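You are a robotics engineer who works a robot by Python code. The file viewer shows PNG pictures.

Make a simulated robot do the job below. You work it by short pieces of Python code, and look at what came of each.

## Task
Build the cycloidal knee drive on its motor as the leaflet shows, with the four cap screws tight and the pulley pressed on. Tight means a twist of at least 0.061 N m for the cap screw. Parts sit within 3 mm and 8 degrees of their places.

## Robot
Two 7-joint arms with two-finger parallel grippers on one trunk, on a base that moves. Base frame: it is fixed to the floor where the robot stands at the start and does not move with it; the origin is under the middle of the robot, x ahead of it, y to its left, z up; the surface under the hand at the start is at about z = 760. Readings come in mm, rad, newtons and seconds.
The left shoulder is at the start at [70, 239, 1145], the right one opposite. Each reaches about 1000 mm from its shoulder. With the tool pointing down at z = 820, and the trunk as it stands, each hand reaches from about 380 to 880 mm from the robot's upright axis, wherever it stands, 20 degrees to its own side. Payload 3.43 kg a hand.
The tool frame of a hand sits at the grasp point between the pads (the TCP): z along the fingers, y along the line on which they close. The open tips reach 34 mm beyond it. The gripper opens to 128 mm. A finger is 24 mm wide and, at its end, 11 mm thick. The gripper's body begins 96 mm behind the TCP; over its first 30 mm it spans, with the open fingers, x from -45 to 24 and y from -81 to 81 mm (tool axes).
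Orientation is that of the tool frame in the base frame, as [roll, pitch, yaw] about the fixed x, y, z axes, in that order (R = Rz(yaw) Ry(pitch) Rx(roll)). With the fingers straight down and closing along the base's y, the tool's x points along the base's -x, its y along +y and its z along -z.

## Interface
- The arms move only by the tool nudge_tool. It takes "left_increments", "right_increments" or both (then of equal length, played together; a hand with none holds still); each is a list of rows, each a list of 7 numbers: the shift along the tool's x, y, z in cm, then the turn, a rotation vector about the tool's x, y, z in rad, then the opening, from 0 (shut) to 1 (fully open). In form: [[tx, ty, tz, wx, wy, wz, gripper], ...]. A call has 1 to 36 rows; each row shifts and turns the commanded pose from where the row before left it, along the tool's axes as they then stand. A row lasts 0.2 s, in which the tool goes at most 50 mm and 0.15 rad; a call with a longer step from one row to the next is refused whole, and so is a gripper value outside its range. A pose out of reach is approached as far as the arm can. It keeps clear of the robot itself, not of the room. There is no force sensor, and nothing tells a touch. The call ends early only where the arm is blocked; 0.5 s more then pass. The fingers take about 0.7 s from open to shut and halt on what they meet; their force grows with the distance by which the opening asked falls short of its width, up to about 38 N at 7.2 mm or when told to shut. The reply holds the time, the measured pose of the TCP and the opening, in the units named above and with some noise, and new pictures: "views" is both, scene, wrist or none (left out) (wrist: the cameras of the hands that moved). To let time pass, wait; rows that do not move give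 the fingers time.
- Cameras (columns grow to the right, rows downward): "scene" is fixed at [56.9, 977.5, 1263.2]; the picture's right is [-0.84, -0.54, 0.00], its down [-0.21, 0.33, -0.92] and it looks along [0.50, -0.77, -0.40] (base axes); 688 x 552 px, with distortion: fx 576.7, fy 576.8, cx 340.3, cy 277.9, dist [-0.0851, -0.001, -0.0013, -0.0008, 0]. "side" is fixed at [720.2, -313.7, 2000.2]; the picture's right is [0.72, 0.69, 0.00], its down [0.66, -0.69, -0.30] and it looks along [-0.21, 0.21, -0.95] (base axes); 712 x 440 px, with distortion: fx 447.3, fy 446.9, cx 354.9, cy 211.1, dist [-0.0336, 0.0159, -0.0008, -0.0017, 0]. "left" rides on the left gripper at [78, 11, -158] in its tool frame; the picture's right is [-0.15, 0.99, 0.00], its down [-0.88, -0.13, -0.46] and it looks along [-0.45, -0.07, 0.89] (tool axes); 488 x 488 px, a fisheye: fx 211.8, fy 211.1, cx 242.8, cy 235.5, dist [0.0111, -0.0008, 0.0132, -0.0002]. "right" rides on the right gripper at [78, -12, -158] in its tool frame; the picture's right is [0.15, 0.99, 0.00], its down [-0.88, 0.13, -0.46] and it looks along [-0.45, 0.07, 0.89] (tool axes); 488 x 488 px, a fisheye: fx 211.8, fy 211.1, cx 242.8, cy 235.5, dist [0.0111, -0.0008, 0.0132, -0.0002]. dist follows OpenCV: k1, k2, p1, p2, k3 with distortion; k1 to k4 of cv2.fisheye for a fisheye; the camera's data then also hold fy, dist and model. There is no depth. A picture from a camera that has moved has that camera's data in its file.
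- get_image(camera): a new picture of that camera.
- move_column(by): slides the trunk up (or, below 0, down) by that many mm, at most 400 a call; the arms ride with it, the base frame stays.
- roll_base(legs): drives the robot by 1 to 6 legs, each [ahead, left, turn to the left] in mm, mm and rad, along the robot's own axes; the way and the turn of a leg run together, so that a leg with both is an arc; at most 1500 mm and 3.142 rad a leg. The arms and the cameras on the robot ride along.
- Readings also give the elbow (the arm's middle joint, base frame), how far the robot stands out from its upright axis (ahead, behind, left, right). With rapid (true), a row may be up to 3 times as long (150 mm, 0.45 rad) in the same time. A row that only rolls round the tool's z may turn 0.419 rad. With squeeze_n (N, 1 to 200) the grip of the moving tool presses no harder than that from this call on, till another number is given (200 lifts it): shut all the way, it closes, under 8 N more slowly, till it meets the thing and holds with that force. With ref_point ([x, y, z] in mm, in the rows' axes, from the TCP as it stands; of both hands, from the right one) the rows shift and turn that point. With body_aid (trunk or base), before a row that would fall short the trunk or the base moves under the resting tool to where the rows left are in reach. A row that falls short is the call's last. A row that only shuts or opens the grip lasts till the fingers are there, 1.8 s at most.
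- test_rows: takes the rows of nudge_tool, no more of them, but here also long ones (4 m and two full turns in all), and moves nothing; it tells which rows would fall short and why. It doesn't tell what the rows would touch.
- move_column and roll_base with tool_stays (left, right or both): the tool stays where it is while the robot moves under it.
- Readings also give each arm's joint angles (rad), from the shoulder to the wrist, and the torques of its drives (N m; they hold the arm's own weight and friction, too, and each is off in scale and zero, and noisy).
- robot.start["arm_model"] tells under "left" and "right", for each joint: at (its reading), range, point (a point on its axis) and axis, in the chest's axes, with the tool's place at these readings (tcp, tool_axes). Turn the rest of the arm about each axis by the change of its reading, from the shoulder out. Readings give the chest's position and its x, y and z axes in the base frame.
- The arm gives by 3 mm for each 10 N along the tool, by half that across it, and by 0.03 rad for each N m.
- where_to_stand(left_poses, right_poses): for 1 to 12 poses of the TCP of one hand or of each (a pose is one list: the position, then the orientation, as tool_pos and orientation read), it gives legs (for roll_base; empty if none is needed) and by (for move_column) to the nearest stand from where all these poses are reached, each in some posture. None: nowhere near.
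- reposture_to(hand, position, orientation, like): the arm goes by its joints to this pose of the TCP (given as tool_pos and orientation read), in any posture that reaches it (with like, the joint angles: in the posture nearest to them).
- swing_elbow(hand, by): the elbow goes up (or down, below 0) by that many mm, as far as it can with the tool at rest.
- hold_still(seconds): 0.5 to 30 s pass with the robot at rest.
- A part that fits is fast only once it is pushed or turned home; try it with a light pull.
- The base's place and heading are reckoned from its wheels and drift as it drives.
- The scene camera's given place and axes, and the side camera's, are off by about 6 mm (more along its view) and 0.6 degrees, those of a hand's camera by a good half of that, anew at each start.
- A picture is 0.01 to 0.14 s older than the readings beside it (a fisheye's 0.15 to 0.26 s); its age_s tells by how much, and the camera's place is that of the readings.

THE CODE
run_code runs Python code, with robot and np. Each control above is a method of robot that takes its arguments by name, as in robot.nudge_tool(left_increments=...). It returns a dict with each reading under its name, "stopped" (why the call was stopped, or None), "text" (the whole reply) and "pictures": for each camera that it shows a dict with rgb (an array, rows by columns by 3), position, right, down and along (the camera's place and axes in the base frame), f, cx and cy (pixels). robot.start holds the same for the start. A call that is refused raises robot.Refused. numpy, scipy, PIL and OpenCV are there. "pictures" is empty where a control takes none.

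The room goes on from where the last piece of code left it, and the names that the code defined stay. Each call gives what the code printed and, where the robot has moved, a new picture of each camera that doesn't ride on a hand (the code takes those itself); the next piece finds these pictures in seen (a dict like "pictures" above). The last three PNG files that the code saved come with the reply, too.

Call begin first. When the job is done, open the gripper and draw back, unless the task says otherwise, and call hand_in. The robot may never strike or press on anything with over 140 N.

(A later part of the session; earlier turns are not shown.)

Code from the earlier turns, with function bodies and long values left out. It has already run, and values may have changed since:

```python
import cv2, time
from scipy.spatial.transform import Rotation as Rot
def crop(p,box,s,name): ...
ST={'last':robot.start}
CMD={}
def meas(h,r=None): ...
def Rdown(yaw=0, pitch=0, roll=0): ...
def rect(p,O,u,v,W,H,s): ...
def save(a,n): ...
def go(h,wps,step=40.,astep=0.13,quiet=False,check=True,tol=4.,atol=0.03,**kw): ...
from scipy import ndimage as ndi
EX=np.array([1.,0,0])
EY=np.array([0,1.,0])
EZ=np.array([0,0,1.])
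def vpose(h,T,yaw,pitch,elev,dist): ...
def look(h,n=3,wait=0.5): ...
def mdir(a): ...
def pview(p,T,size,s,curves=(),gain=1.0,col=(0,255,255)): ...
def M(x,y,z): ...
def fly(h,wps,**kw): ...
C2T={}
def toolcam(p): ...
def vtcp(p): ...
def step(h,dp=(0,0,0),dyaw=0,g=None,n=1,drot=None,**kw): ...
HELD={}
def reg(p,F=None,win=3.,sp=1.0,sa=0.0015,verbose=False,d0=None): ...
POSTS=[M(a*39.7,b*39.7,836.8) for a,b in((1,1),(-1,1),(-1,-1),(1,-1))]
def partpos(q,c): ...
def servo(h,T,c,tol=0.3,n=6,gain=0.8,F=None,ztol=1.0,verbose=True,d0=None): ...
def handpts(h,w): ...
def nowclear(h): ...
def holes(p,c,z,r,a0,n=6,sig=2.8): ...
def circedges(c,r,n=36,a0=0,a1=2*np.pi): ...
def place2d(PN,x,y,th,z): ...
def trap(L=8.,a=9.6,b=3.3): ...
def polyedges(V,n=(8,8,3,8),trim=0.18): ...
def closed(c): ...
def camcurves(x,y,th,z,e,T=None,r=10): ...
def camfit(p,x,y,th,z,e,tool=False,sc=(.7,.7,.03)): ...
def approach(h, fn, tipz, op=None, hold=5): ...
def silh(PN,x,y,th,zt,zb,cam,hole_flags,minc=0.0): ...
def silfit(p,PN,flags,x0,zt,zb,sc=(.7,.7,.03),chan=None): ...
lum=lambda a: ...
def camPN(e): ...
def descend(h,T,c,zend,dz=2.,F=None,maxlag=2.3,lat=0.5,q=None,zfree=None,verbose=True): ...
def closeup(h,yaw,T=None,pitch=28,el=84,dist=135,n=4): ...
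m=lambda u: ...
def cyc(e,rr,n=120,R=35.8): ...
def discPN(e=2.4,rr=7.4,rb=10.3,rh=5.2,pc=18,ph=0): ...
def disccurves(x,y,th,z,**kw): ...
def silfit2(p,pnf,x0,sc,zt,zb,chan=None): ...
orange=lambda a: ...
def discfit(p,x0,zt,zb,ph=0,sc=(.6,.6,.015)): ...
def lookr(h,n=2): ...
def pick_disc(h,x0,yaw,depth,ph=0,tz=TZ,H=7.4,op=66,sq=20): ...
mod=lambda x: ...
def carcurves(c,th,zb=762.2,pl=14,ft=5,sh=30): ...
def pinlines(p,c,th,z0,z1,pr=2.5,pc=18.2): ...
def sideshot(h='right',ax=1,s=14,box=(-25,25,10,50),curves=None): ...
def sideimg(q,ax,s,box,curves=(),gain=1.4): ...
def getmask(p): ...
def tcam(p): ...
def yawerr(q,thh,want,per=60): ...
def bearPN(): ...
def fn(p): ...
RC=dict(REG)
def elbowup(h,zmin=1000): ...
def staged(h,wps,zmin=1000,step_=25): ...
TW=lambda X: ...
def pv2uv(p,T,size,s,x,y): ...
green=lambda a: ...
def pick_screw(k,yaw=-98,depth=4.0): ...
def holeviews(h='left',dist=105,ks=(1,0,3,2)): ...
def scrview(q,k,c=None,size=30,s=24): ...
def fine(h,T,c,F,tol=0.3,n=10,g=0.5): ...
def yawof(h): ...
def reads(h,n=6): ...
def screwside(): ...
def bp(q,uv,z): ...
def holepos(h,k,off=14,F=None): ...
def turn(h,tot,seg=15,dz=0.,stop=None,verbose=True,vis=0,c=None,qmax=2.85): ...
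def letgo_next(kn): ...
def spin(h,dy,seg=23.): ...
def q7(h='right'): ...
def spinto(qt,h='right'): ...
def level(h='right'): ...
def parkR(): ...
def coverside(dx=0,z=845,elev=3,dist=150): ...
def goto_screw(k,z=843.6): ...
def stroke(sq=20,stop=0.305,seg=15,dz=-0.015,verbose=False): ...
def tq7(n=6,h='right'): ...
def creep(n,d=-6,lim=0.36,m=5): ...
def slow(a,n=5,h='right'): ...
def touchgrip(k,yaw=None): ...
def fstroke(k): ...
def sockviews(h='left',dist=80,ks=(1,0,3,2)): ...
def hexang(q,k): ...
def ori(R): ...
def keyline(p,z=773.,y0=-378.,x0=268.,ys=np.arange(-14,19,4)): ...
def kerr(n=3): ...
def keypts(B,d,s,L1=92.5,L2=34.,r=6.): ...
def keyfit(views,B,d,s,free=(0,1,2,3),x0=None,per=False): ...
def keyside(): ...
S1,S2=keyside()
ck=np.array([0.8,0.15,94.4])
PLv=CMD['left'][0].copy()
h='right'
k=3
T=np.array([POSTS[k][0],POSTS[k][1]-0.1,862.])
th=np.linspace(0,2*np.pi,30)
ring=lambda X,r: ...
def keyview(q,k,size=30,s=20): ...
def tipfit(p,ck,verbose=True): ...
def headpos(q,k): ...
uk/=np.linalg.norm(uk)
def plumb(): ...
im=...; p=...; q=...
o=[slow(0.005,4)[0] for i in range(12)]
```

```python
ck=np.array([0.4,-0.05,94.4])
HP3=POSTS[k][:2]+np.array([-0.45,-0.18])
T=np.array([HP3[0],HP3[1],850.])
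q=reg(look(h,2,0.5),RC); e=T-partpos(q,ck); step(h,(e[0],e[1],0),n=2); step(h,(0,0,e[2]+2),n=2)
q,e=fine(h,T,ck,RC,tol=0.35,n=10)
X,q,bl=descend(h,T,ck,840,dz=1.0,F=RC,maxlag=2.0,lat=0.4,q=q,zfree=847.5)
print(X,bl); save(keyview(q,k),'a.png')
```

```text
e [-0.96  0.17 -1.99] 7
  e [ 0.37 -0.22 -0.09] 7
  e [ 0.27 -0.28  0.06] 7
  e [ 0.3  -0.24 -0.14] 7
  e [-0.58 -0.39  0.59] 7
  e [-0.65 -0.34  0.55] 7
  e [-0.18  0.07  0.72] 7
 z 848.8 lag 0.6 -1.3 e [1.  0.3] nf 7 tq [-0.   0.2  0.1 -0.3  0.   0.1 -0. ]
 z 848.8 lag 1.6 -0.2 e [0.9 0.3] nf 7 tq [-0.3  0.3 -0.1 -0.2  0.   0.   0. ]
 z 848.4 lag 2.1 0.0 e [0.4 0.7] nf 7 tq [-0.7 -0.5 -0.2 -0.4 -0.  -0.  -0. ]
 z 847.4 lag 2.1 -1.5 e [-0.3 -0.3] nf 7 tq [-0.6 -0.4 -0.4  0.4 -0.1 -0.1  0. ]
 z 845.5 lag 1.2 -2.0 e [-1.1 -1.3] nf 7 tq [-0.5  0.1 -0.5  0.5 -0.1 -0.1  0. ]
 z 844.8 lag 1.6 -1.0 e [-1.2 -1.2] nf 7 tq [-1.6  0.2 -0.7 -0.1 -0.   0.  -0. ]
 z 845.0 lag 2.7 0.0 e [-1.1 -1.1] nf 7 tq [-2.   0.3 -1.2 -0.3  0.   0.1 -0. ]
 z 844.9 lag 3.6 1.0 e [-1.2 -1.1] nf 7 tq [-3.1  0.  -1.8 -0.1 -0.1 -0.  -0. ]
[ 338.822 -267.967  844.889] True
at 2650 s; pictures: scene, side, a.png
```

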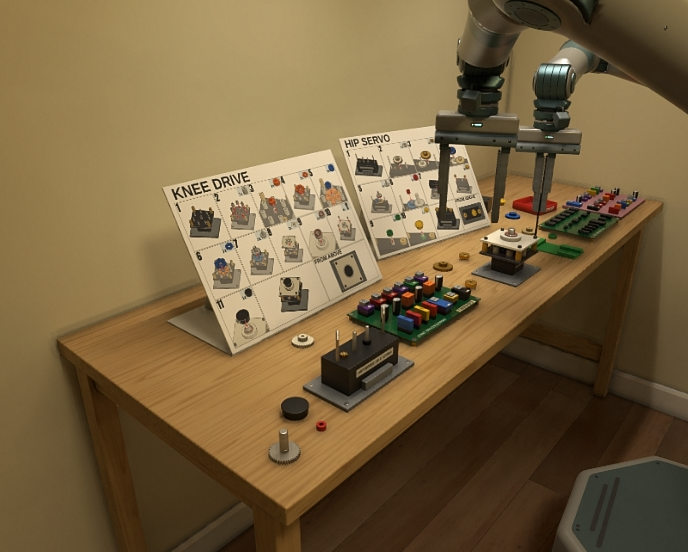

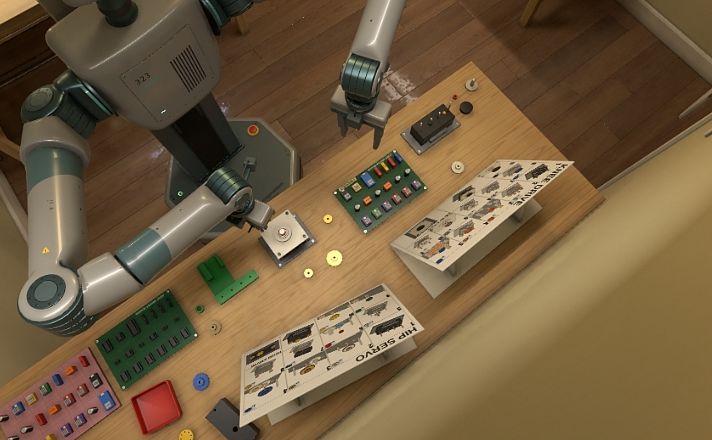

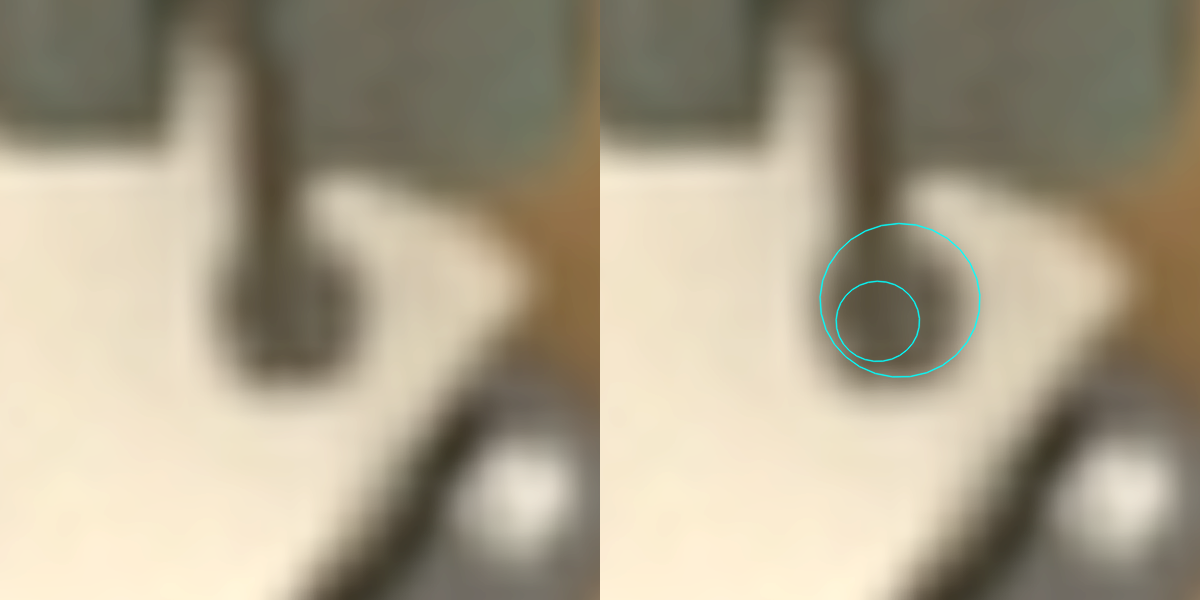

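```python
B7=0.244
def kturn(n,lim=0.10,a=0.008,show=True):
    o=[]; acc=0
    for i in range(n):
        if q7()>2.8: break
        recent=np.mean(o[-2:])-B7 if o else 0
        aa=a if recent<0.04 else 0.004
        t,_=slow(aa,4); o.append(t); acc+=aa*4
        ex=''
        if i%2==1:
            q=reg(look(h,1,0),RC); ex=(partpos(q,ck)-[*POSTS[k][:2],0]).round(1) if q else ''
        if show: print('%.0f deg t %.2f'%(np.degrees(acc),t-B7),'fkz',meas(h)[0][2],'w',ST['last']['right_grip_width'],ex)
        if t-B7>lim+0.07 or (len(o)>=3 and np.mean(o[-3:])-B7>lim): return np.array(o)-B7,True
    return np.array(o)-B7,False
o,done=kturn(36)
```

```text
2 deg t 0.01 fkz 936.7 w 3.6 
4 deg t 0.02 fkz 936.7 w 3.6 [ -0.3   1.7 845.3]
6 deg t 0.01 fkz 936.7 w 3.6 
7 deg t 0.03 fkz 936.7 w 3.6 [  0.5   0.9 844.7]
9 deg t 0.03 fkz 936.7 w 3.6 
11 deg t 0.03 fkz 936.9 w 3.6 [ -0.2   1.1 845.6]
13 deg t 0.01 fkz 936.9 w 3.6 
15 deg t 0.02 fkz 936.9 w 3.6 [  0.    1.1 845.8]
17 deg t 0.05 fkz 936.9 w 3.6 
18 deg t 0.04 fkz 936.9 w 3.6 [  0.5   1.  846.4]
19 deg t 0.02 fkz 936.9 w 3.6 
21 deg t -0.02 fkz 936.2 w 3.6 [  0.7   0.4 846.2]
23 deg t -0.02 fkz 936.2 w 3.6 
25 deg t 0.05 fkz 936.2 w 3.6 [ -0.6   1.4 846.7]
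27 deg t 0.04 fkz 936.8 w 3.6 
28 deg t 0.01 fkz 936.8 w 3.6 [ -0.    1.  846.4]
29 deg t 0.02 fkz 936.8 w 3.6 
31 deg t 0.02 fkz 936.7 w 3.6 [ -0.6   1.6 846. ]
33 deg t 0.01 fkz 936.8 w 3.6 
35 deg t 0.04 fkz 936.8 w 3.6 [ -0.1   1.8 845.9]
37 deg t 0.03 fkz 936.8 w 3.6 
39 deg t 0.01 fkz 936.7 w 3.6 [ -0.1   1.1 844.7]
40 deg t -0.00 fkz 938.1 w 3.6 
42 deg t 0.03 fkz 938.1 w 3.6 [ -0.8   1.5 846.1]
44 deg t 0.02 fkz 938.1 w 3.6 
46 deg t 0.03 fkz 938.1 w 3.6 [ -0.3   1.2 844.9]
48 deg t -0.04 fkz 938.1 w 3.6 
50 deg t 0.01 fkz 938.1 w 3.6 [ -0.4   1.4 844.7]
51 deg t 0.03 fkz 938.1 w 3.6 
53 deg t 0.02 fkz 938.1 w 3.6 [ -0.7   1.7 845.9]
55 deg t 0.02 fkz 938.1 w 3.6 
57 deg t -0.00 fkz 938.1 w 3.6 [  0.1   0.9 845.1]
59 deg t 0.03 fkz 938.0 w 3.6 
61 deg t 0.03 fkz 938.0 w 3.6 [  0.2   0.7 846. ]
62 deg t 0.01 fkz 938.0 w 3.6 
64 deg t 0.03 fkz 938.0 w 3.6 [ -0.1   1.2 845.7]
at 2689 s; pictures: scene, side
```

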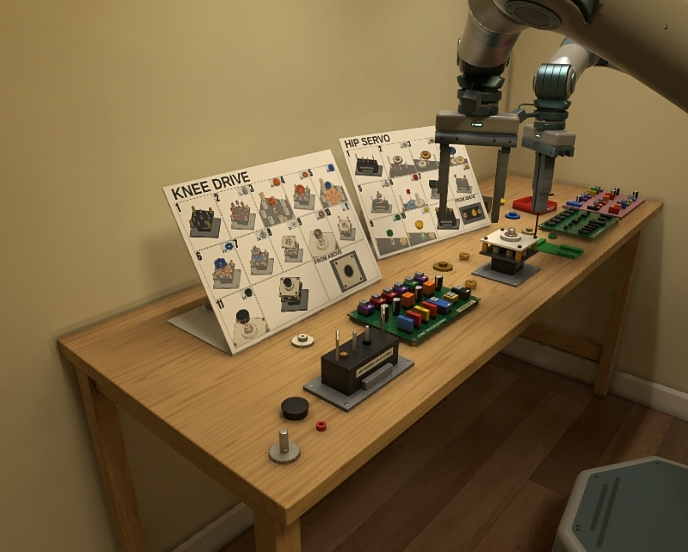

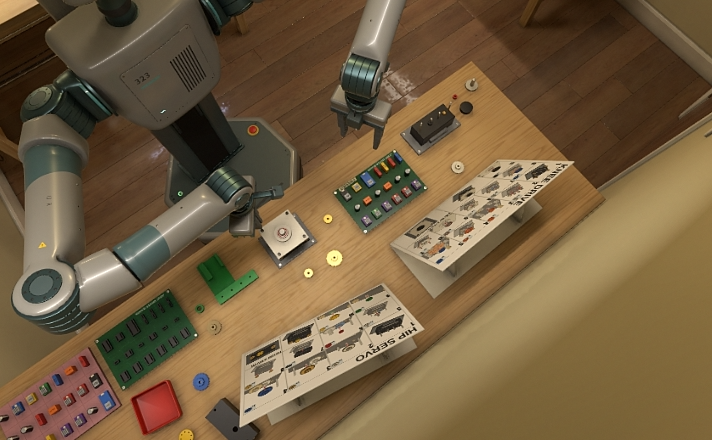

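```python
p=look(h,4); q=reg(p,RC); im0=keyview(q,k,24,14)
step(h,(0,0,12),n=3)
spin(h,(-8.7-yawof(h)),seg=15); print(yawof(h),q7())
P,R=vpose('left',M(0,0,846),-98.7,68,5,215); tip=P+R@np.array([12,0,34]); print(P,'cam',P+R@C2T['left'][0],'tip',tip,'body',P+R@np.array([24,0,-96]))
Hh=handpts('left',121)@R.T+P; rel=Hh-M(0,0,0); a=rel@mdir(0); b=rel@mdir(np.pi/2); over=(abs(a)<52)&(abs(b)<52)
print('over cover',Hh[over,2].min() if over.any() else None,'min z',Hh[:,2].min(),Hh[Hh[:,2].argmin()])
for kk in range(4): print(kk,np.linalg.norm((Hh-POSTS[kk])[:,:2],axis=1).min().round())
PV,RV_=P,R; save(im0,'a.png')
```

```text
-8.711009005672116 -1.379
[ 378.274 -196.03   877.871] cam [418.347 -24.249 861.162] tip [ 374.185 -222.747  854.008] body [393.097 -99.157 891.581]
over cover 854.0081531562994 min z 842.0928003297818 [400.315 -18.933 842.093]
0 43.0
1 10.0
2 32.0
3 53.0
at 2693 s; pictures: scene, side, a.png
```

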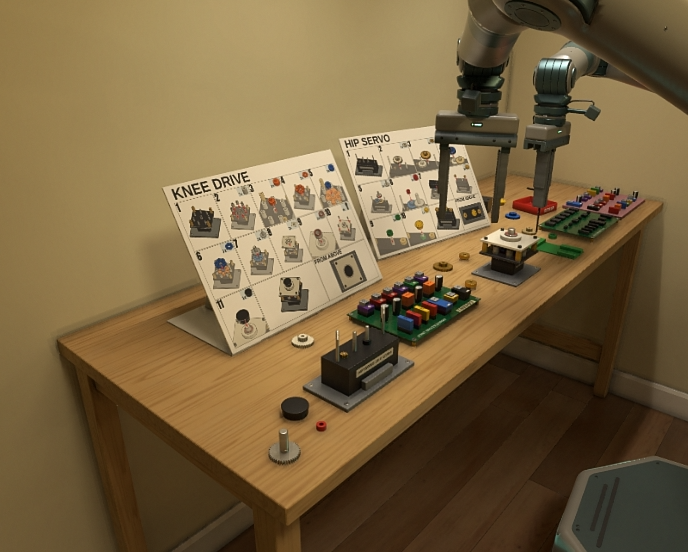

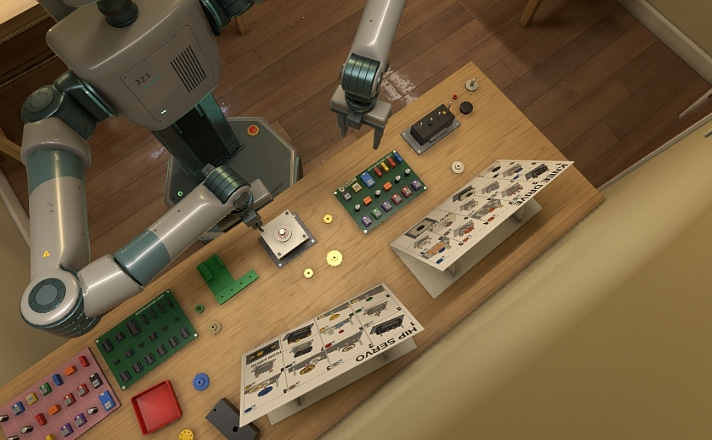

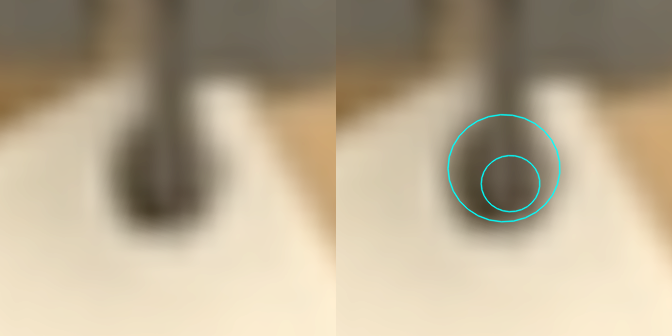

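```python
def leftview(k,first=True):
    xk=(POSTS[k]-M(0,0,0))@mdir(0); R=Rdown(-98.7,72); cam=M(xk-225,0,866); P=cam-R@C2T['left'][0]
    Hh=handpts('left',128)@R.T+P; rel=Hh-M(0,0,0); a=rel@mdir(0); b=rel@mdir(np.pi/2); over=(abs(a)<52)&(abs(b)<55)
    print('cam',cam.round(),'over',Hh[over,2].min() if over.any() else None,'minz',Hh[:,2].min().round(),'to key',np.linalg.norm((Hh-POSTS[k])[:,:2],axis=1).min().round())
    if first: staged('left',[(P+[0,90,100],Rdown(-98.7,25),1.0),(None,Rdown(-98.7,50)),(P+[0,60,70],R),(P+[0,20,30],None),(P,None)],zmin=990)
    else: staged('left',[(P,R)],zmin=990)
    print(ST['last']['left_elbow'],nowclear('left'))
leftview(3)
def twoview(k,s=16,size=22):
    pl=look('left',4); pr=look('right',4,0); q=reg(pr,RC) or pr
    X=np.array([POSTS[k][0],POSTS[k][1],847.])
    return pl,q,np.hstack([pview(pl,X+EZ*2,size,s,(),1.4),pview(q,X,size,s,(),1.4)])
pl,q,im=twoview(k); save(im,'a.png'); print(partpos(q,ck)-[*POSTS[k][:2],0],q.get('nf'))
crop(pl,(100,60,400,330),3,'b.png')
```

```text
cam [411. -53. 866.] over 873.0165679702906 minz 847.0 to key 41.0
[267.9, 306.6, 1018.7] {'wall': (402, 433), 'knee': (193, 222), 'hip': (200, 299)}
[ -0.023   0.086 854.393] 7
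at 2701 s; pictures: scene, side, a.png, b.png
```

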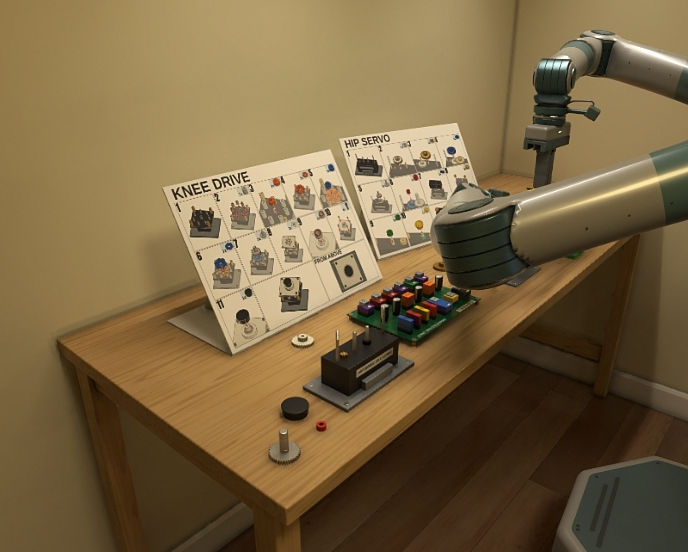

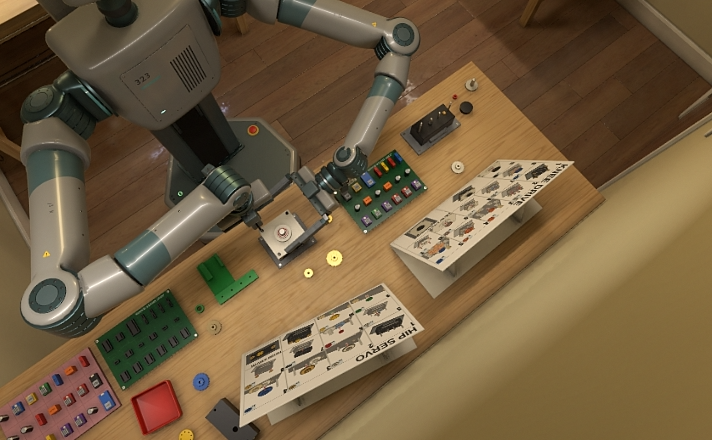

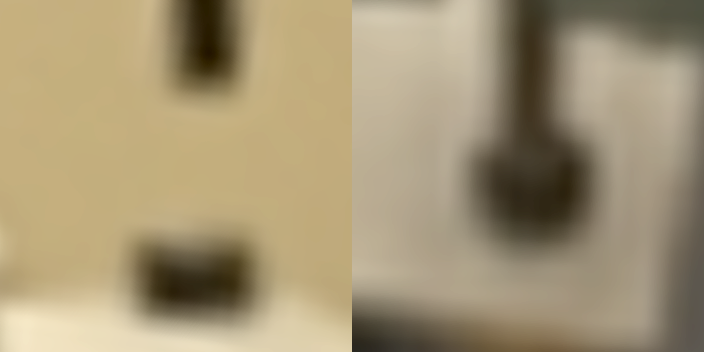

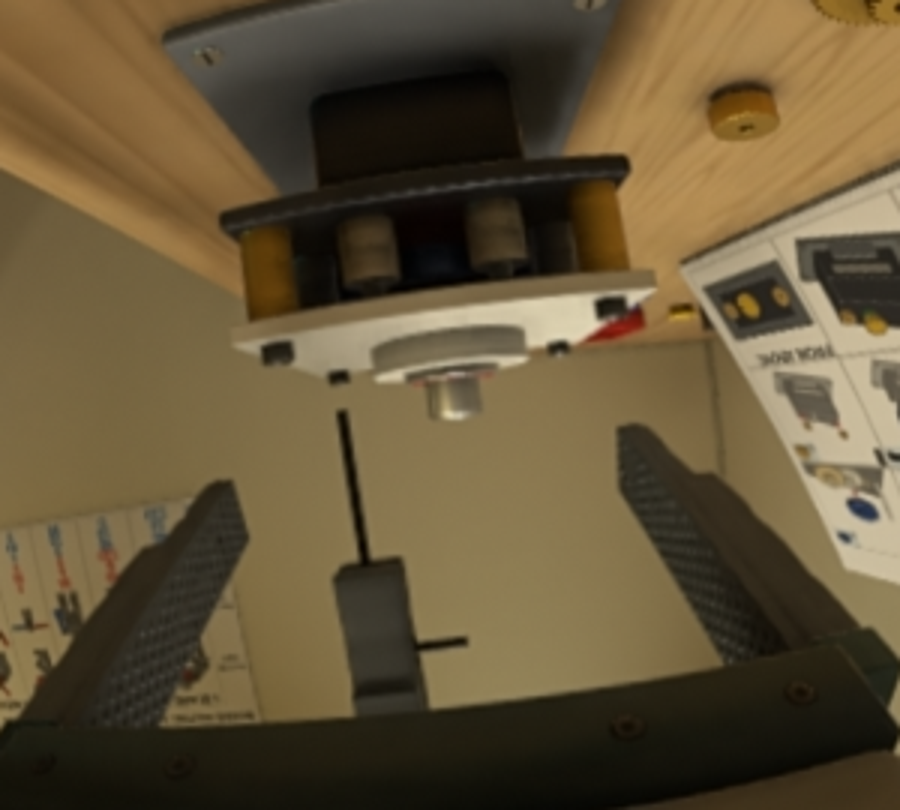

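```python
def cen(row,frac=0.25):
    n=len(row); bg=np.linspace(row[:6].mean(),row[-6:].mean(),n); w=np.clip(bg-row,0,None); w=np.clip(w-frac*w.max(),0,0.45*w.max())
    return (w*(np.arange(n)+.5)).sum()/w.sum()
def axes_(p,X):
    d=X-p['position']; d/=np.linalg.norm(d); u=np.cross(d,EZ); u/=np.linalg.norm(u); return d,u
def sidemeas(pl,k):
    X=np.array([POSTS[k][0],POSTS[k][1],847.]); s=10; Wd,Hd=26,150
    a=pview(pl,X,(Wd,Hd),s).astype(float)[...,:2].mean(2); c=Hd*s//2
    # head: darkest wide band near the centre
    sub=ndi.uniform_filter(a,(25,65))[c-40:c+70,60:200]; i,j=np.unravel_index(sub.argmin(),sub.shape); hy=i+c-40; hx=j+60
    hx=hx-70+cen(a[hy-10:hy+10,max(hx-70,0):hx+70].mean(0)) if hx>=70 else hx
    j0=int(round(hx)); ky=hy-130
    kx=[j0-55+cen(a[y-15:y+15,j0-55:j0+55].mean(0)) for y in (hy-150,hy-250,hy-350,hy-450)]
    co=np.polyfit([150,250,350,450],kx,1)
    # finger tips: band beside the key
    col=np.r_[a[:hy-400,j0-85:j0-45].T,a[:hy-400,j0+45:j0+85].T].mean(0); mid=(col[-60:].mean()+col[:max(20,hy-800)].min())/2
    yf=np.where(col<mid)[0].max(); yf=yf+(mid-col[yf])/(col[yf+1]-col[yf])
    return (np.polyval(co,40)-hx)/s,(hy-yf)/s,co[0],axes_(pl,X)[1]
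def wristmeas(q,k):
    X=np.array([POSTS[k][0],POSTS[k][1],847.]); s=10
    a=pview(q,X,(20,24),s).astype(float)[...,:2].mean(2)
    hx=30+cen(a[135:150,30:170].mean(0)); j0=int(round(hx))
    kx=j0-42+cen(a[52:68,j0-42:j0+42].mean(0))
    Y=partpos(q,ck); z=vtcp(q)[1]@uk; d,u=axes_(q,X); v=np.cross(d,u); D=np.linalg.norm(X-q['position'])
    def pp(Z): w=Z-q['position']; w=w*D/(w@d); return np.array([w@u,w@v])
    A,B=pp(Y),pp(Y-z*30); sl=(B[0]-A[0])/(B[1]-A[1])
    return (kx-hx)/s+sl*(A[1]-(-6.0)),u
def offs(k,n=3):
    pl=look('left',n,0.5); pr=look('right',n,0); q=reg(pr,RC) or pr
    a,hz,sl,ul_=sidemeas(pl,k); b,ur=wristmeas(q,k); o=np.linalg.solve(np.array([ul_[:2],ur[:2]]),[a,b])
    ST['pl'],ST['q']=pl,q
    print('  off',o.round(2),'side %.2f wrist %.2f'%(a,b),'finger above head %.2f'%hz,'slope %.3f'%sl,'reg',(partpos(q,ck)-[*POSTS[k][:2],0]).round(1),'fk',meas('right')[0][2])
    return o,hz
for i in range(2): o,hz=offs(k)
step(h,(-o[0],-o[1],-6),n=2)
for i in range(2): o,hz=offs(k)
pl,q,im=twoview(k); save(im,'a.png')
```

```text
off [-0.71  0.33] side 0.78 wrist -0.34 finger above head 69.54 slope -0.009 reg [  0.1   0.1 854.3] fk 947.1
  off [-0.68  0.33] side 0.75 wrist -0.34 finger above head 69.55 slope -0.009 reg [ -0.    0.1 854.4] fk 947.1
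  off [-0.01 -0.22] side -0.06 wrist 0.22 finger above head 63.04 slope -0.010 reg [  0.5  -1.2 848.5] fk 939.5
  off [0.21 0.18] side -0.14 wrist -0.18 finger above head 63.08 slope -0.008 reg [  0.4  -1.3 848.5] fk 939.5
at 2705 s; pictures: scene, side, a.png
```

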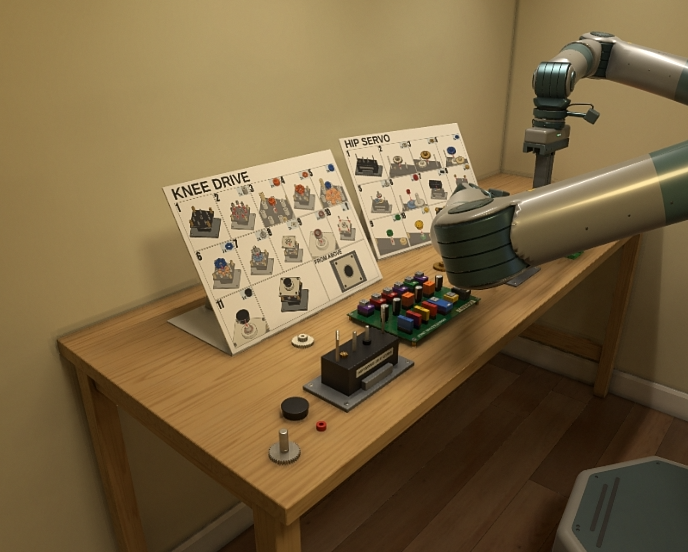

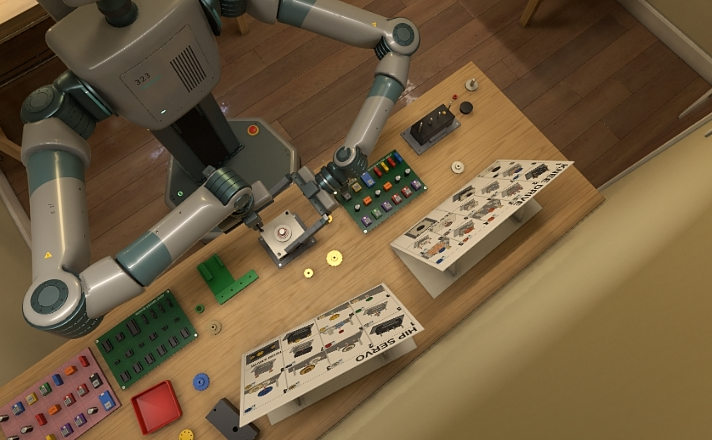

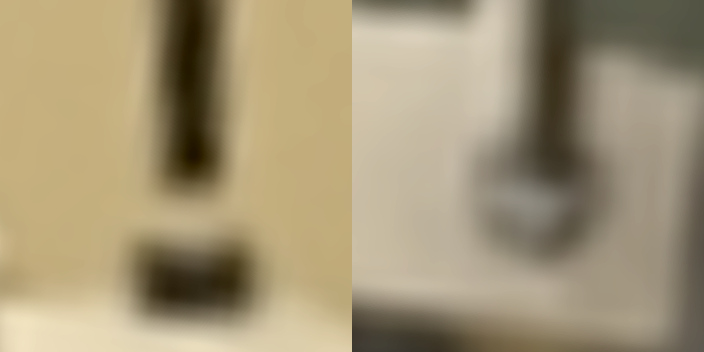

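```python
YOFF={0:-0.2,1:-0.2,2:-0.2,3:-0.25}
def offs(k,n=2,wait=0.5):
    pl=look('left',n,wait); pr=look('right',n,0); q=reg(pr,RC)
    a,hz,sl,ul_=sidemeas(pl,k); y=partpos(q,ck)[1]-POSTS[k][1]-YOFF[k]; o=np.linalg.solve(np.array([ul_[:2],[0,1]]),[a,y])
    ST['pl'],ST['q']=pl,q
    print('  off',o.round(2),'hz %.2f'%hz,'slope %.3f'%sl,'reg',(partpos(q,ck)-[*POSTS[k][:2],0]).round(1),'fk',meas('right')[0][2],'cmd %.1f'%CMD['right'][0][2],'t1',ST['last']['right_joint torques'][0])
    return o,hz
def align(k,hzt,n=10,tol=0.35):
    for i in range(n):
        o,hz=offs(k)
        if np.linalg.norm(o)<tol and abs(hz-hzt)<0.9: break
        if i<n-1: g=0.8 if np.linalg.norm(o)>1.5 else 0.5; step(h,(-o[0]*g,-o[1]*g,(hzt-hz)*(0.9 if abs(hzt-hz)>2 else 0.4)))
    return o,hz
def press(k,n=7,lagmax=2.6):
    o,hz=offs(k,1,0); z=hz
    for i in range(n):
        c=-0.3*o if hz>60.6 else 0*o
        step(h,(c[0],c[1],-1.0)); z-=1; o,hz=offs(k,2,0)
        if hz-z>lagmax: break
    return o,hz
o,hz=align(k,61.8)
o,hz=press(k)
pl,q,im=twoview(k); save(im,'a.png')
```

```text
off [-0.21 -1.07] hz 63.09 slope -0.008 reg [  0.4  -1.3 848.6] fk 939.5 cmd 940.6 t1 33.43
  off [0.44 0.59] hz 63.33 slope -0.009 reg [  1.1   0.3 848.3] fk 941.1 cmd 940.1 t1 33.25
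  off [-0.33 -1.11] hz 62.10 slope -0.006 reg [  0.4  -1.4 847.1] fk 940.2 cmd 939.5 t1 33.25
  off [0.29 0.5 ] hz 62.42 slope -0.009 reg [  0.8   0.2 847.6] fk 938.9 cmd 939.3 t1 33.12
  off [0.27 0.45] hz 62.44 slope -0.009 reg [  0.9   0.2 847.6] fk 938.9 cmd 939.1 t1 33.52
  off [-0.51 -0.36] hz 61.69 slope -0.005 reg [ -0.1  -0.6 846.5] fk 939.3 cmd 938.8 t1 33.85
  off [-0.33 -0.38] hz 61.83 slope -0.003 reg [  0.   -0.6 846.7] fk 939.4 cmd 938.9 t1 33.4
  off [0.11 0.37] hz 62.10 slope -0.003 reg [  0.8   0.1 847.2] fk 939.0 cmd 938.9 t1 33.69
  off [ 0.07 -0.05] hz 62.12 slope -0.006 reg [  0.8  -0.3 847.5] fk 939.1 cmd 938.7 t1 33.72
  off [ 0.09 -0.02] hz 62.12 slope -0.006 reg [  0.8  -0.3 847.5] fk 939.1 cmd 938.7 t1 33.72
  off [0.16 0.24] hz 62.14 slope -0.007 reg [  0.8  -0.  847.4] fk 938.3 cmd 937.7 t1 32.91
  off [0.42 0.06] hz 61.27 slope -0.011 reg [  1.1  -0.2 845.9] fk 937.4 cmd 936.7 t1 32.87
  off [-0.28 -0.71] hz 59.60 slope -0.002 reg [  0.3  -1.  844.7] fk 937.2 cmd 935.7 t1 32.79
  off [ 0.  -0.2] hz 58.24 slope 0.002 reg [  0.4  -0.4 843.2] fk 935.1 cmd 934.7 t1 32.04
  off [-0.11 -0.1 ] hz 57.54 slope -0.000 reg [  0.4  -0.3 842.8] fk 935.0 cmd 933.7 t1 32.06
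  off [-0.04  0.04] hz 57.25 slope -0.000 reg [  0.5  -0.2 842. ] fk 934.7 cmd 932.7 t1 31.72
  off [-0.26 -0.45] hz 57.17 slope 0.003 reg [  0.5  -0.7 842.4] fk 934.7 cmd 931.7 t1 30.03
at 2717 s; pictures: scene, side, a.png
```

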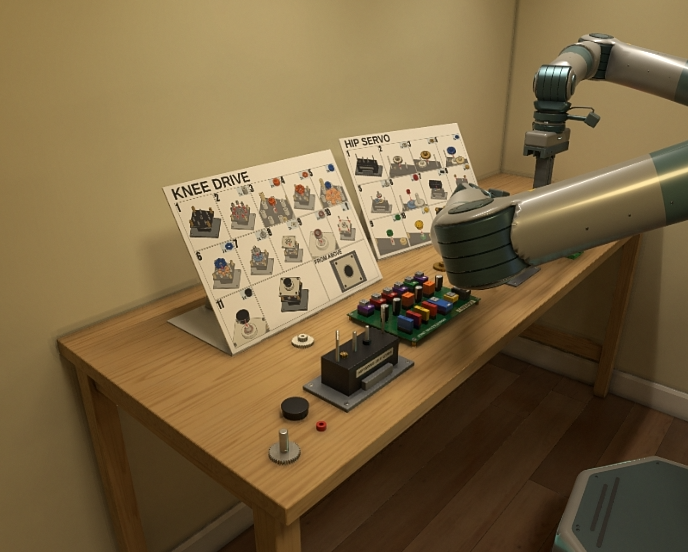

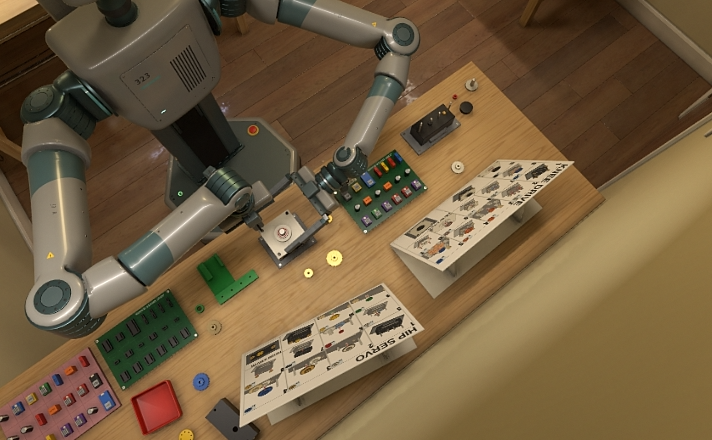

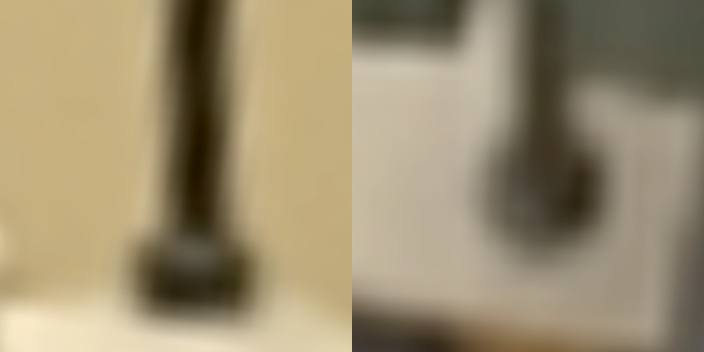

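```python
def kturn(n,lim=0.10,a=0.007,every=3):
    o=[]; acc=0
    for i in range(n):
        if q7()>2.8: break
        recent=np.mean(o[-2:])-B7 if o else 0
        aa=a if recent<0.05 else 0.004
        t,_=slow(aa,4); o.append(t); acc+=aa*4
        ex=''
        if i%every==every-1:
            try: ex='hz %.2f'%sidemeas(look('left',1,0),k)[1]
            except Exception as e_: ex='?'
        print('%.1f deg t %.2f'%(np.degrees(acc),t-B7),'w',ST['last']['right_grip_width'],ex)
        if t-B7>lim+0.07 or (len(o)>=3 and np.mean(o[-3:])-B7>lim): return np.array(o)-B7,True
    return np.array(o)-B7,False
o,done=kturn(40)
a=tq7(6); print('held',(a-B7).round(2),(a.mean()-B7).round(3))
```

```text
1.6 deg t -0.01 w 3.6 
3.2 deg t 0.02 w 3.6 
4.8 deg t 0.01 w 3.6 hz 57.16
6.4 deg t 0.04 w 3.6 
8.0 deg t 0.06 w 3.6 
9.6 deg t 0.03 w 3.6 hz 57.05
11.2 deg t 0.13 w 3.6 
12.1 deg t 0.09 w 3.6 
13.1 deg t 0.03 w 3.6 hz 56.83
14.0 deg t 0.07 w 3.6 
15.6 deg t 0.05 w 3.6 
16.5 deg t 0.04 w 3.6 hz 57.03
18.1 deg t 0.15 w 3.6 
19.0 deg t 0.03 w 3.6 
19.9 deg t 0.08 w 3.6 hz 56.89
20.9 deg t 0.07 w 3.6 
21.8 deg t 0.06 w 3.6 
22.7 deg t 0.13 w 3.6 hz 57.08
23.6 deg t 0.10 w 3.6 
24.5 deg t 0.14 w 3.6 
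held [0.14 0.06 0.11 0.1  0.03 0.07] 0.081
at 2740 s; pictures: scene, side
```

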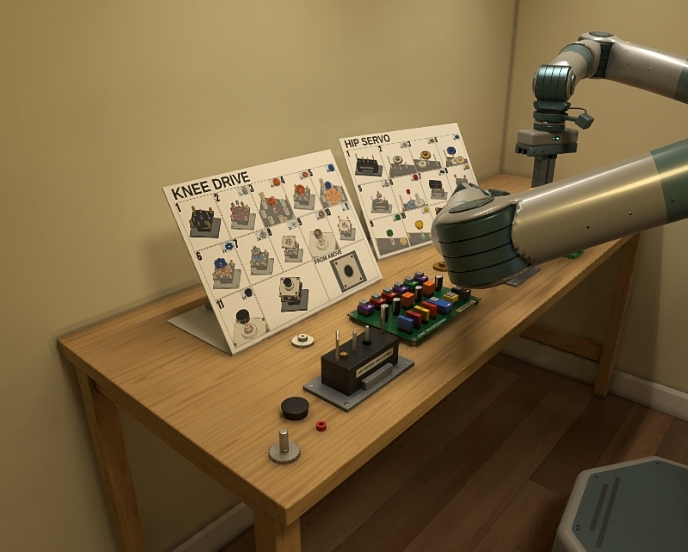

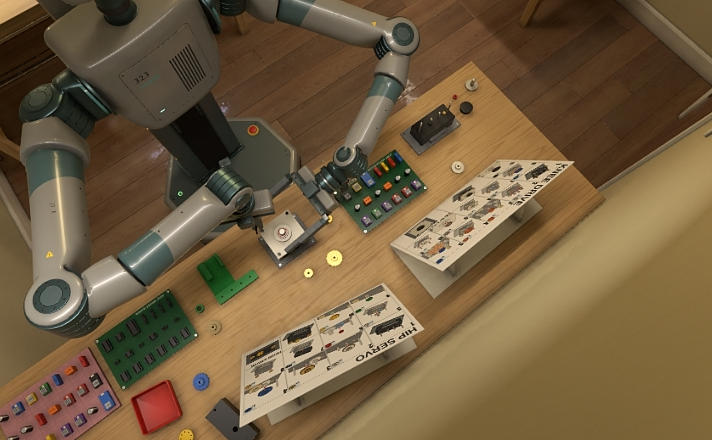

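```python
def kfinish(n=40,lim=0.11,a=0.003,o0=()):
    o=list(o0); acc=0
    for i in range(n):
        if q7()>2.85: break
        t,_=slow(a,3); o.append(t-B7); acc+=a*3
        if len(o)>=8 and np.mean(o[-8:])>lim or len(o)>=3 and np.mean(o[-3:])>lim+0.05: break
    print('turned %.1f deg'%np.degrees(acc),np.round(o,2).tolist(),'last8 %.3f'%np.mean(o[-8:]),'hz %.2f'%sidemeas(look('left',2,0),k)[1],'w',ST['last']['right_grip_width'])
    return np.array(o)
o2=kfinish()
```

```text
turned 4.1 deg [0.08, 0.12, 0.16, 0.15, 0.16, 0.14, 0.1, 0.08] last8 0.120 hz 57.01 w 3.6
at 2747 s; pictures: scene, side
```

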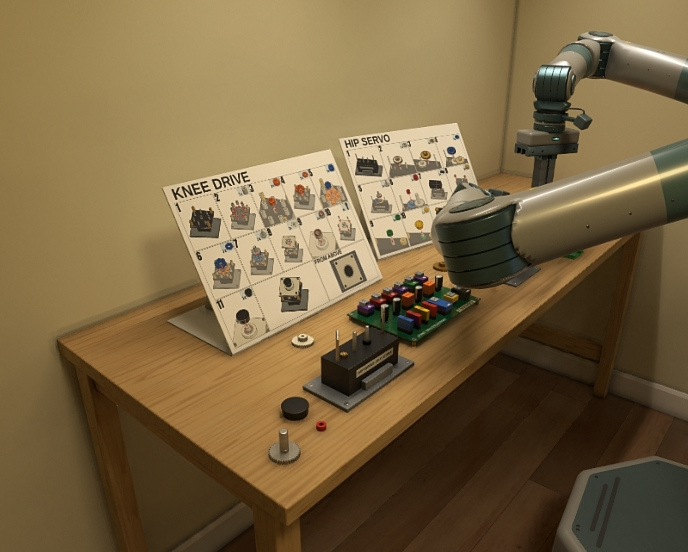

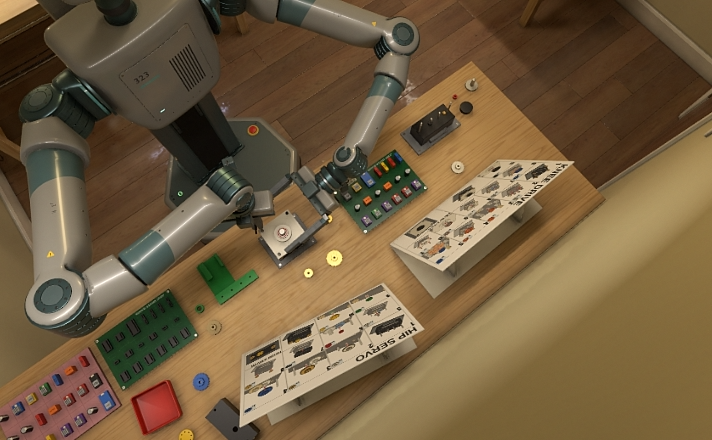

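```python
o=[slow(0.001,3)[0]-B7 for i in range(10)]; print(np.round(o,2),np.mean(o).round(3))
TIGHT={3:np.mean(np.r_[o2,o])}
def keyout():
    slow(-0.012,3); print('unwound',(tq7(3)-B7).round(2))
    for i in range(5):
        step(h,(0,0,2.5)); hz=sidemeas(look('left',1,0),k)[1]; print('  hz %.1f'%hz,'t1',ST['last']['right_joint torques'][0],'w',ST['last']['right_grip_width'])
        if hz>62: break
    assert hz>61
    step(h,(0,0,8),n=2)
keyout()
spin(h,(-8.7-yawof(h)),seg=15)
o,hz=offs(k); pl,q,im=twoview(k,12,36); save(im,'a.png')
```

```text
[0.13 0.13 0.14 0.06 0.07 0.13 0.17 0.16 0.11 0.14] 0.12
unwound [-0.02 -0.04  0.01]
  hz 57.0 t1 31.63 w 3.6
  hz 57.2 t1 35.45 w 3.6
  hz 62.1 t1 33.14 w 3.6
  off [0.76 0.34] hz 70.37 slope -0.003 reg [  1.3   0.1 855.2] fk 947.7 cmd 947.2 t1 33.9
at 2761 s; pictures: scene, side, a.png
```

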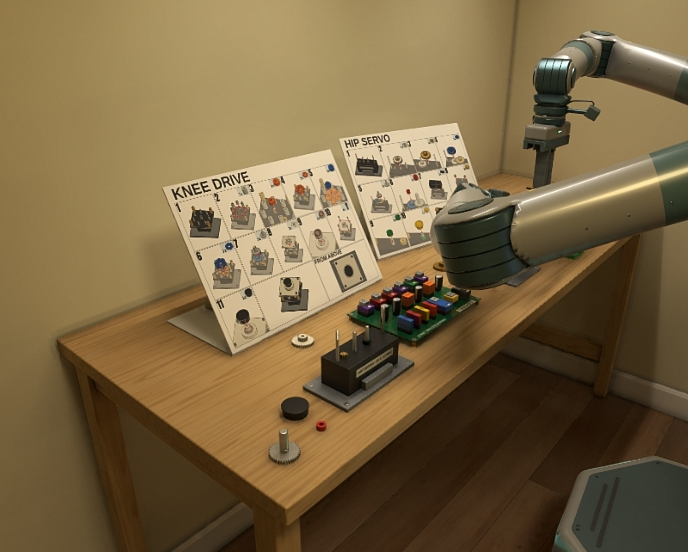

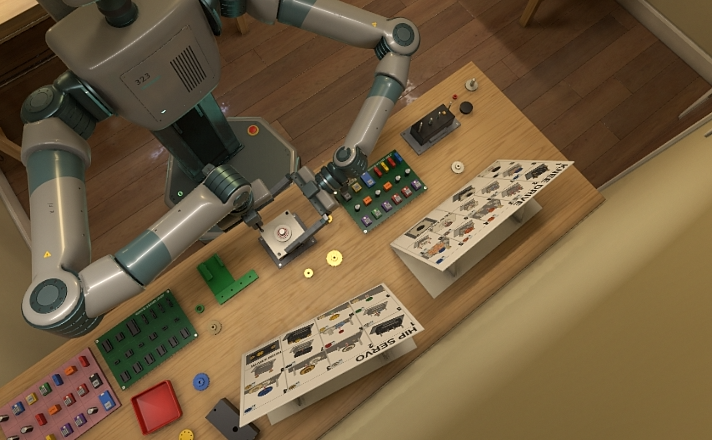

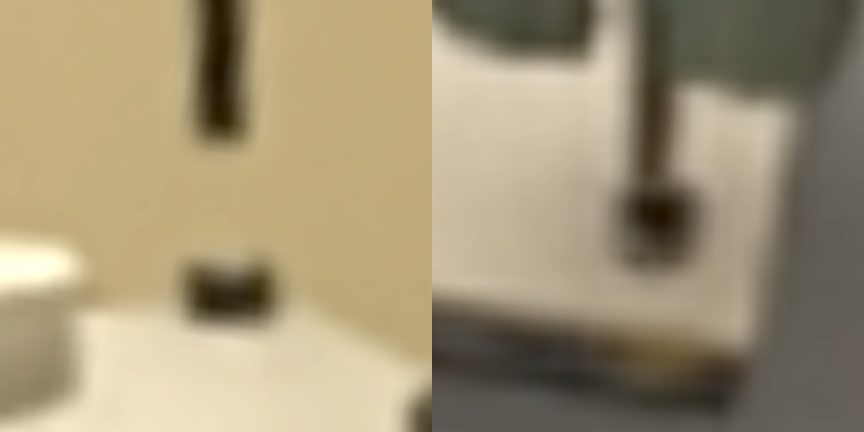

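```python
def keyto(kn,yaw=-8.7):
    global k
    k=kn; p0=CMD[h][0]; T=np.array([POSTS[k][0],POSTS[k][1],858.]); R=Rot.from_euler('z',yaw-yawof(h),degrees=True).as_matrix()@CMD[h][1]; P=T-R@ck
    go(h,[((p0[0],p0[1],975),None),((P[0],P[1],975),R)],step=20,quiet=True,tol=8); go(h,[(P,None)],step=12,quiet=True,tol=8)
    plumb(); q,e=servo(h,T-EZ*4,ck,tol=0.8,n=3,F=RC)
keyto(0)
pl,q,im=twoview(k); save(im,'b.png')
o,hz=offs(k)
```

```text
key tilt [3. 6.]
 servo e [-1.42  0.28 -7.15] d [-1.  -1.  -1.1] nf 4 rms 0.15 tilt [-4.  8.]
 servo e [ 0.37 -0.94  0.19] d [ 0.   0.  -0.3] nf 4 rms 0.18 tilt [-8.  5.]
 servo e [-0.01 -0.17  0.3 ] d [ 0.2 -0.2 -0.7] nf 4 rms 0.19 tilt [-9.  4.]
  off [-0.25  0.45] hz 68.71 slope 0.003 reg [  0.    0.3 853.9] fk 946.4 cmd 945.4 t1 36.35
at 2769 s; pictures: scene, side, b.png
```

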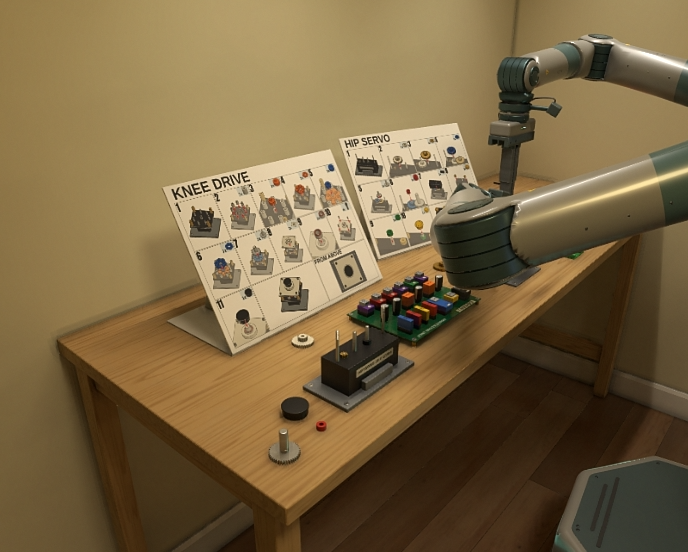

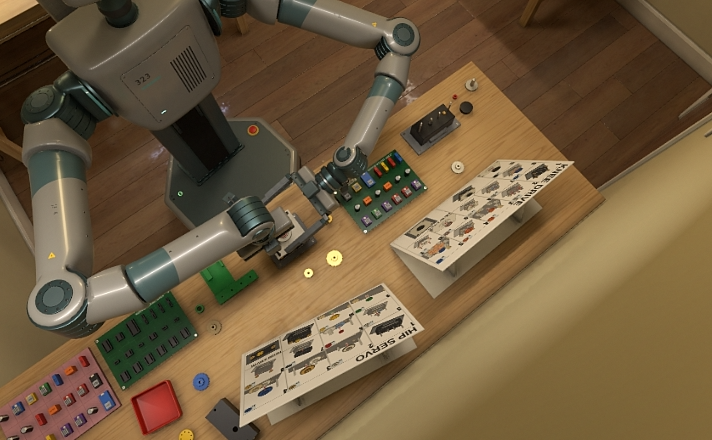

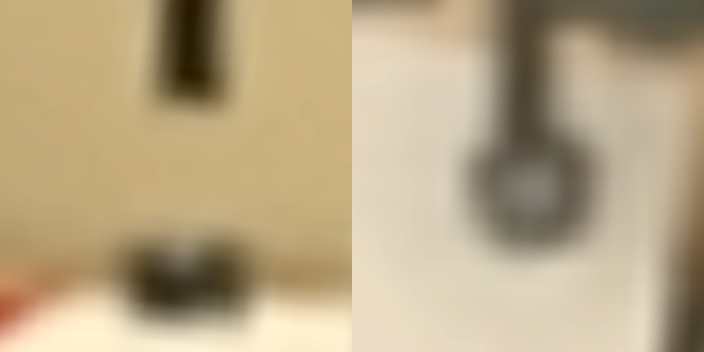

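```python
o,hz=align(k,62.0)
o,hz=press(k,n=8)
pl,q,im=twoview(k); save(im,'a.png')
```

```text
off [-0.34  0.45] hz 68.69 slope 0.001 reg [ -0.1   0.3 853.9] fk 946.4 cmd 945.4 t1 36.26
  off [ 0.02 -0.34] hz 62.94 slope 0.003 reg [  0.5  -0.5 848.3] fk 939.8 cmd 939.4 t1 36.85
  off [-0.01 -0.27] hz 63.05 slope 0.002 reg [  0.4  -0.5 848.3] fk 939.9 cmd 939.0 t1 36.57
  off [-0.44  0.23] hz 61.95 slope 0.001 reg [  0.1   0.  847.6] fk 939.2 cmd 938.6 t1 36.25
  off [-0.37  0.35] hz 62.07 slope 0.001 reg [  0.1   0.2 847.5] fk 939.3 cmd 938.6 t1 36.55
  off [-0.33  0.32] hz 62.12 slope 0.002 reg [  0.2   0.1 847.4] fk 939.3 cmd 938.6 t1 36.36
  off [-0.03 -0.24] hz 62.10 slope 0.004 reg [  0.4  -0.4 847.2] fk 939.3 cmd 938.5 t1 36.55
  off [-0.05 -0.24] hz 62.10 slope 0.004 reg [  0.4  -0.4 847.2] fk 939.3 cmd 938.5 t1 36.55
  off [ 0.53 -0.1 ] hz 61.69 slope -0.004 reg [  1.   -0.3 846.7] fk 938.5 cmd 937.5 t1 36.72
  off [0.33 0.02] hz 61.49 slope -0.005 reg [  1.   -0.2 846.6] fk 937.0 cmd 936.5 t1 35.66
  off [ 0.64 -0.19] hz 60.44 slope -0.002 reg [  1.   -0.4 845.7] fk 935.9 cmd 935.5 t1 35.97
  off [-0.1  -0.24] hz 59.68 slope 0.005 reg [  0.4  -0.4 845. ] fk 935.8 cmd 934.5 t1 34.44
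  off [-0.01 -0.42] hz 59.54 slope 0.003 reg [  0.5  -0.6 844.9] fk 935.7 cmd 933.5 t1 32.89
  off [-0.14 -0.13] hz 59.39 slope -0.002 reg [  0.3  -0.3 844.9] fk 935.7 cmd 932.5 t1 30.12
at 2778 s; pictures: scene, side, a.png
```

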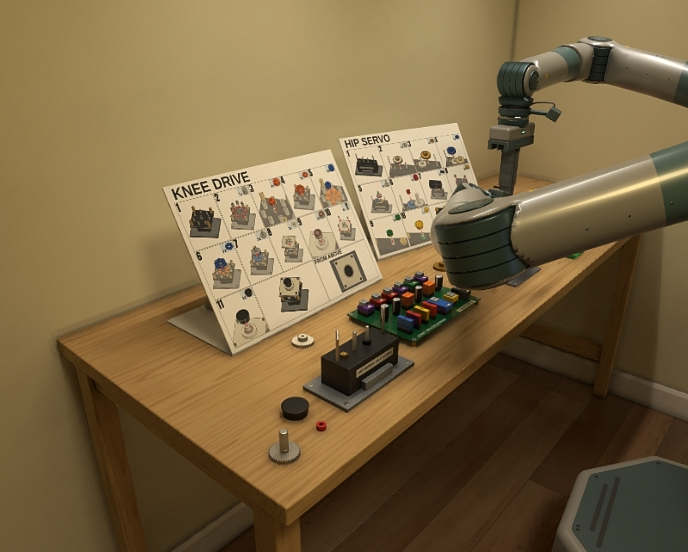

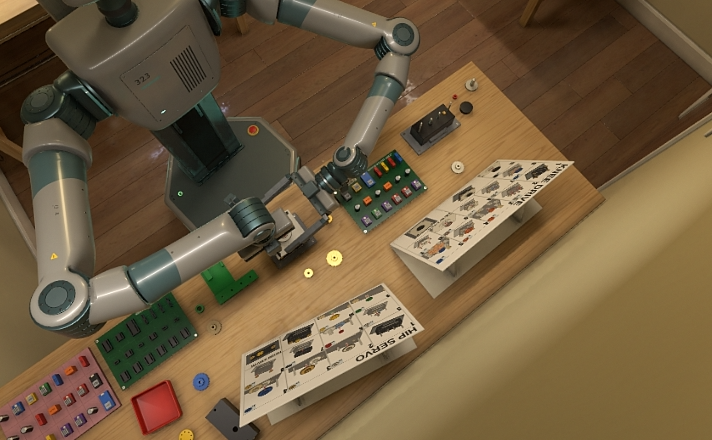

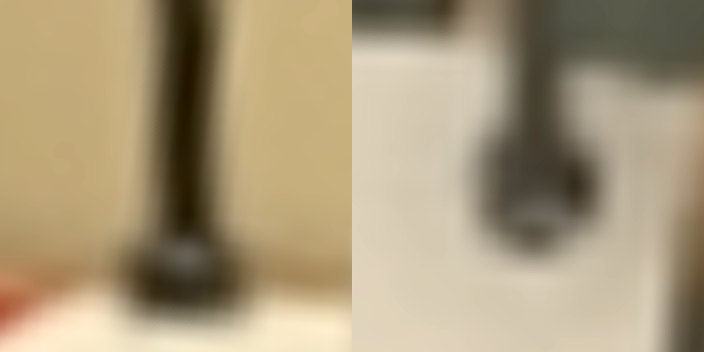

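```python
def kseek(hdrop,n=26):
    L=[]
    for i in range(n):
        t,_=slow(0.012,4); hz=sidemeas(look('left',1,0),k)[1]; L.append((round(t-B7,2),round(hz,1)))
        if hz<hdrop or (len(L)>1 and L[-1][0]+L[-2][0]>0.2): break
    print([(float(a),float(b)) for a,b in L]); return hz<hdrop
ok=kseek(58.4); print(ok)
if ok:
    for i in range(2): step(h,(0,0,-0.8)); o,hz=offs(k,2,0)
```

```text
[(0.01, 59.4), (-0.01, 59.1), (0.01, 57.3)]
True
  off [-0.03 -0.13] hz 57.34 slope 0.000 reg [  0.4  -0.3 842.5] fk 933.7 cmd 931.7 t1 32.4
  off [-0.17 -0.21] hz 57.30 slope -0.002 reg [  0.8  -0.4 842.1] fk 933.7 cmd 930.9 t1 32.57
at 2782 s; pictures: scene, side
```

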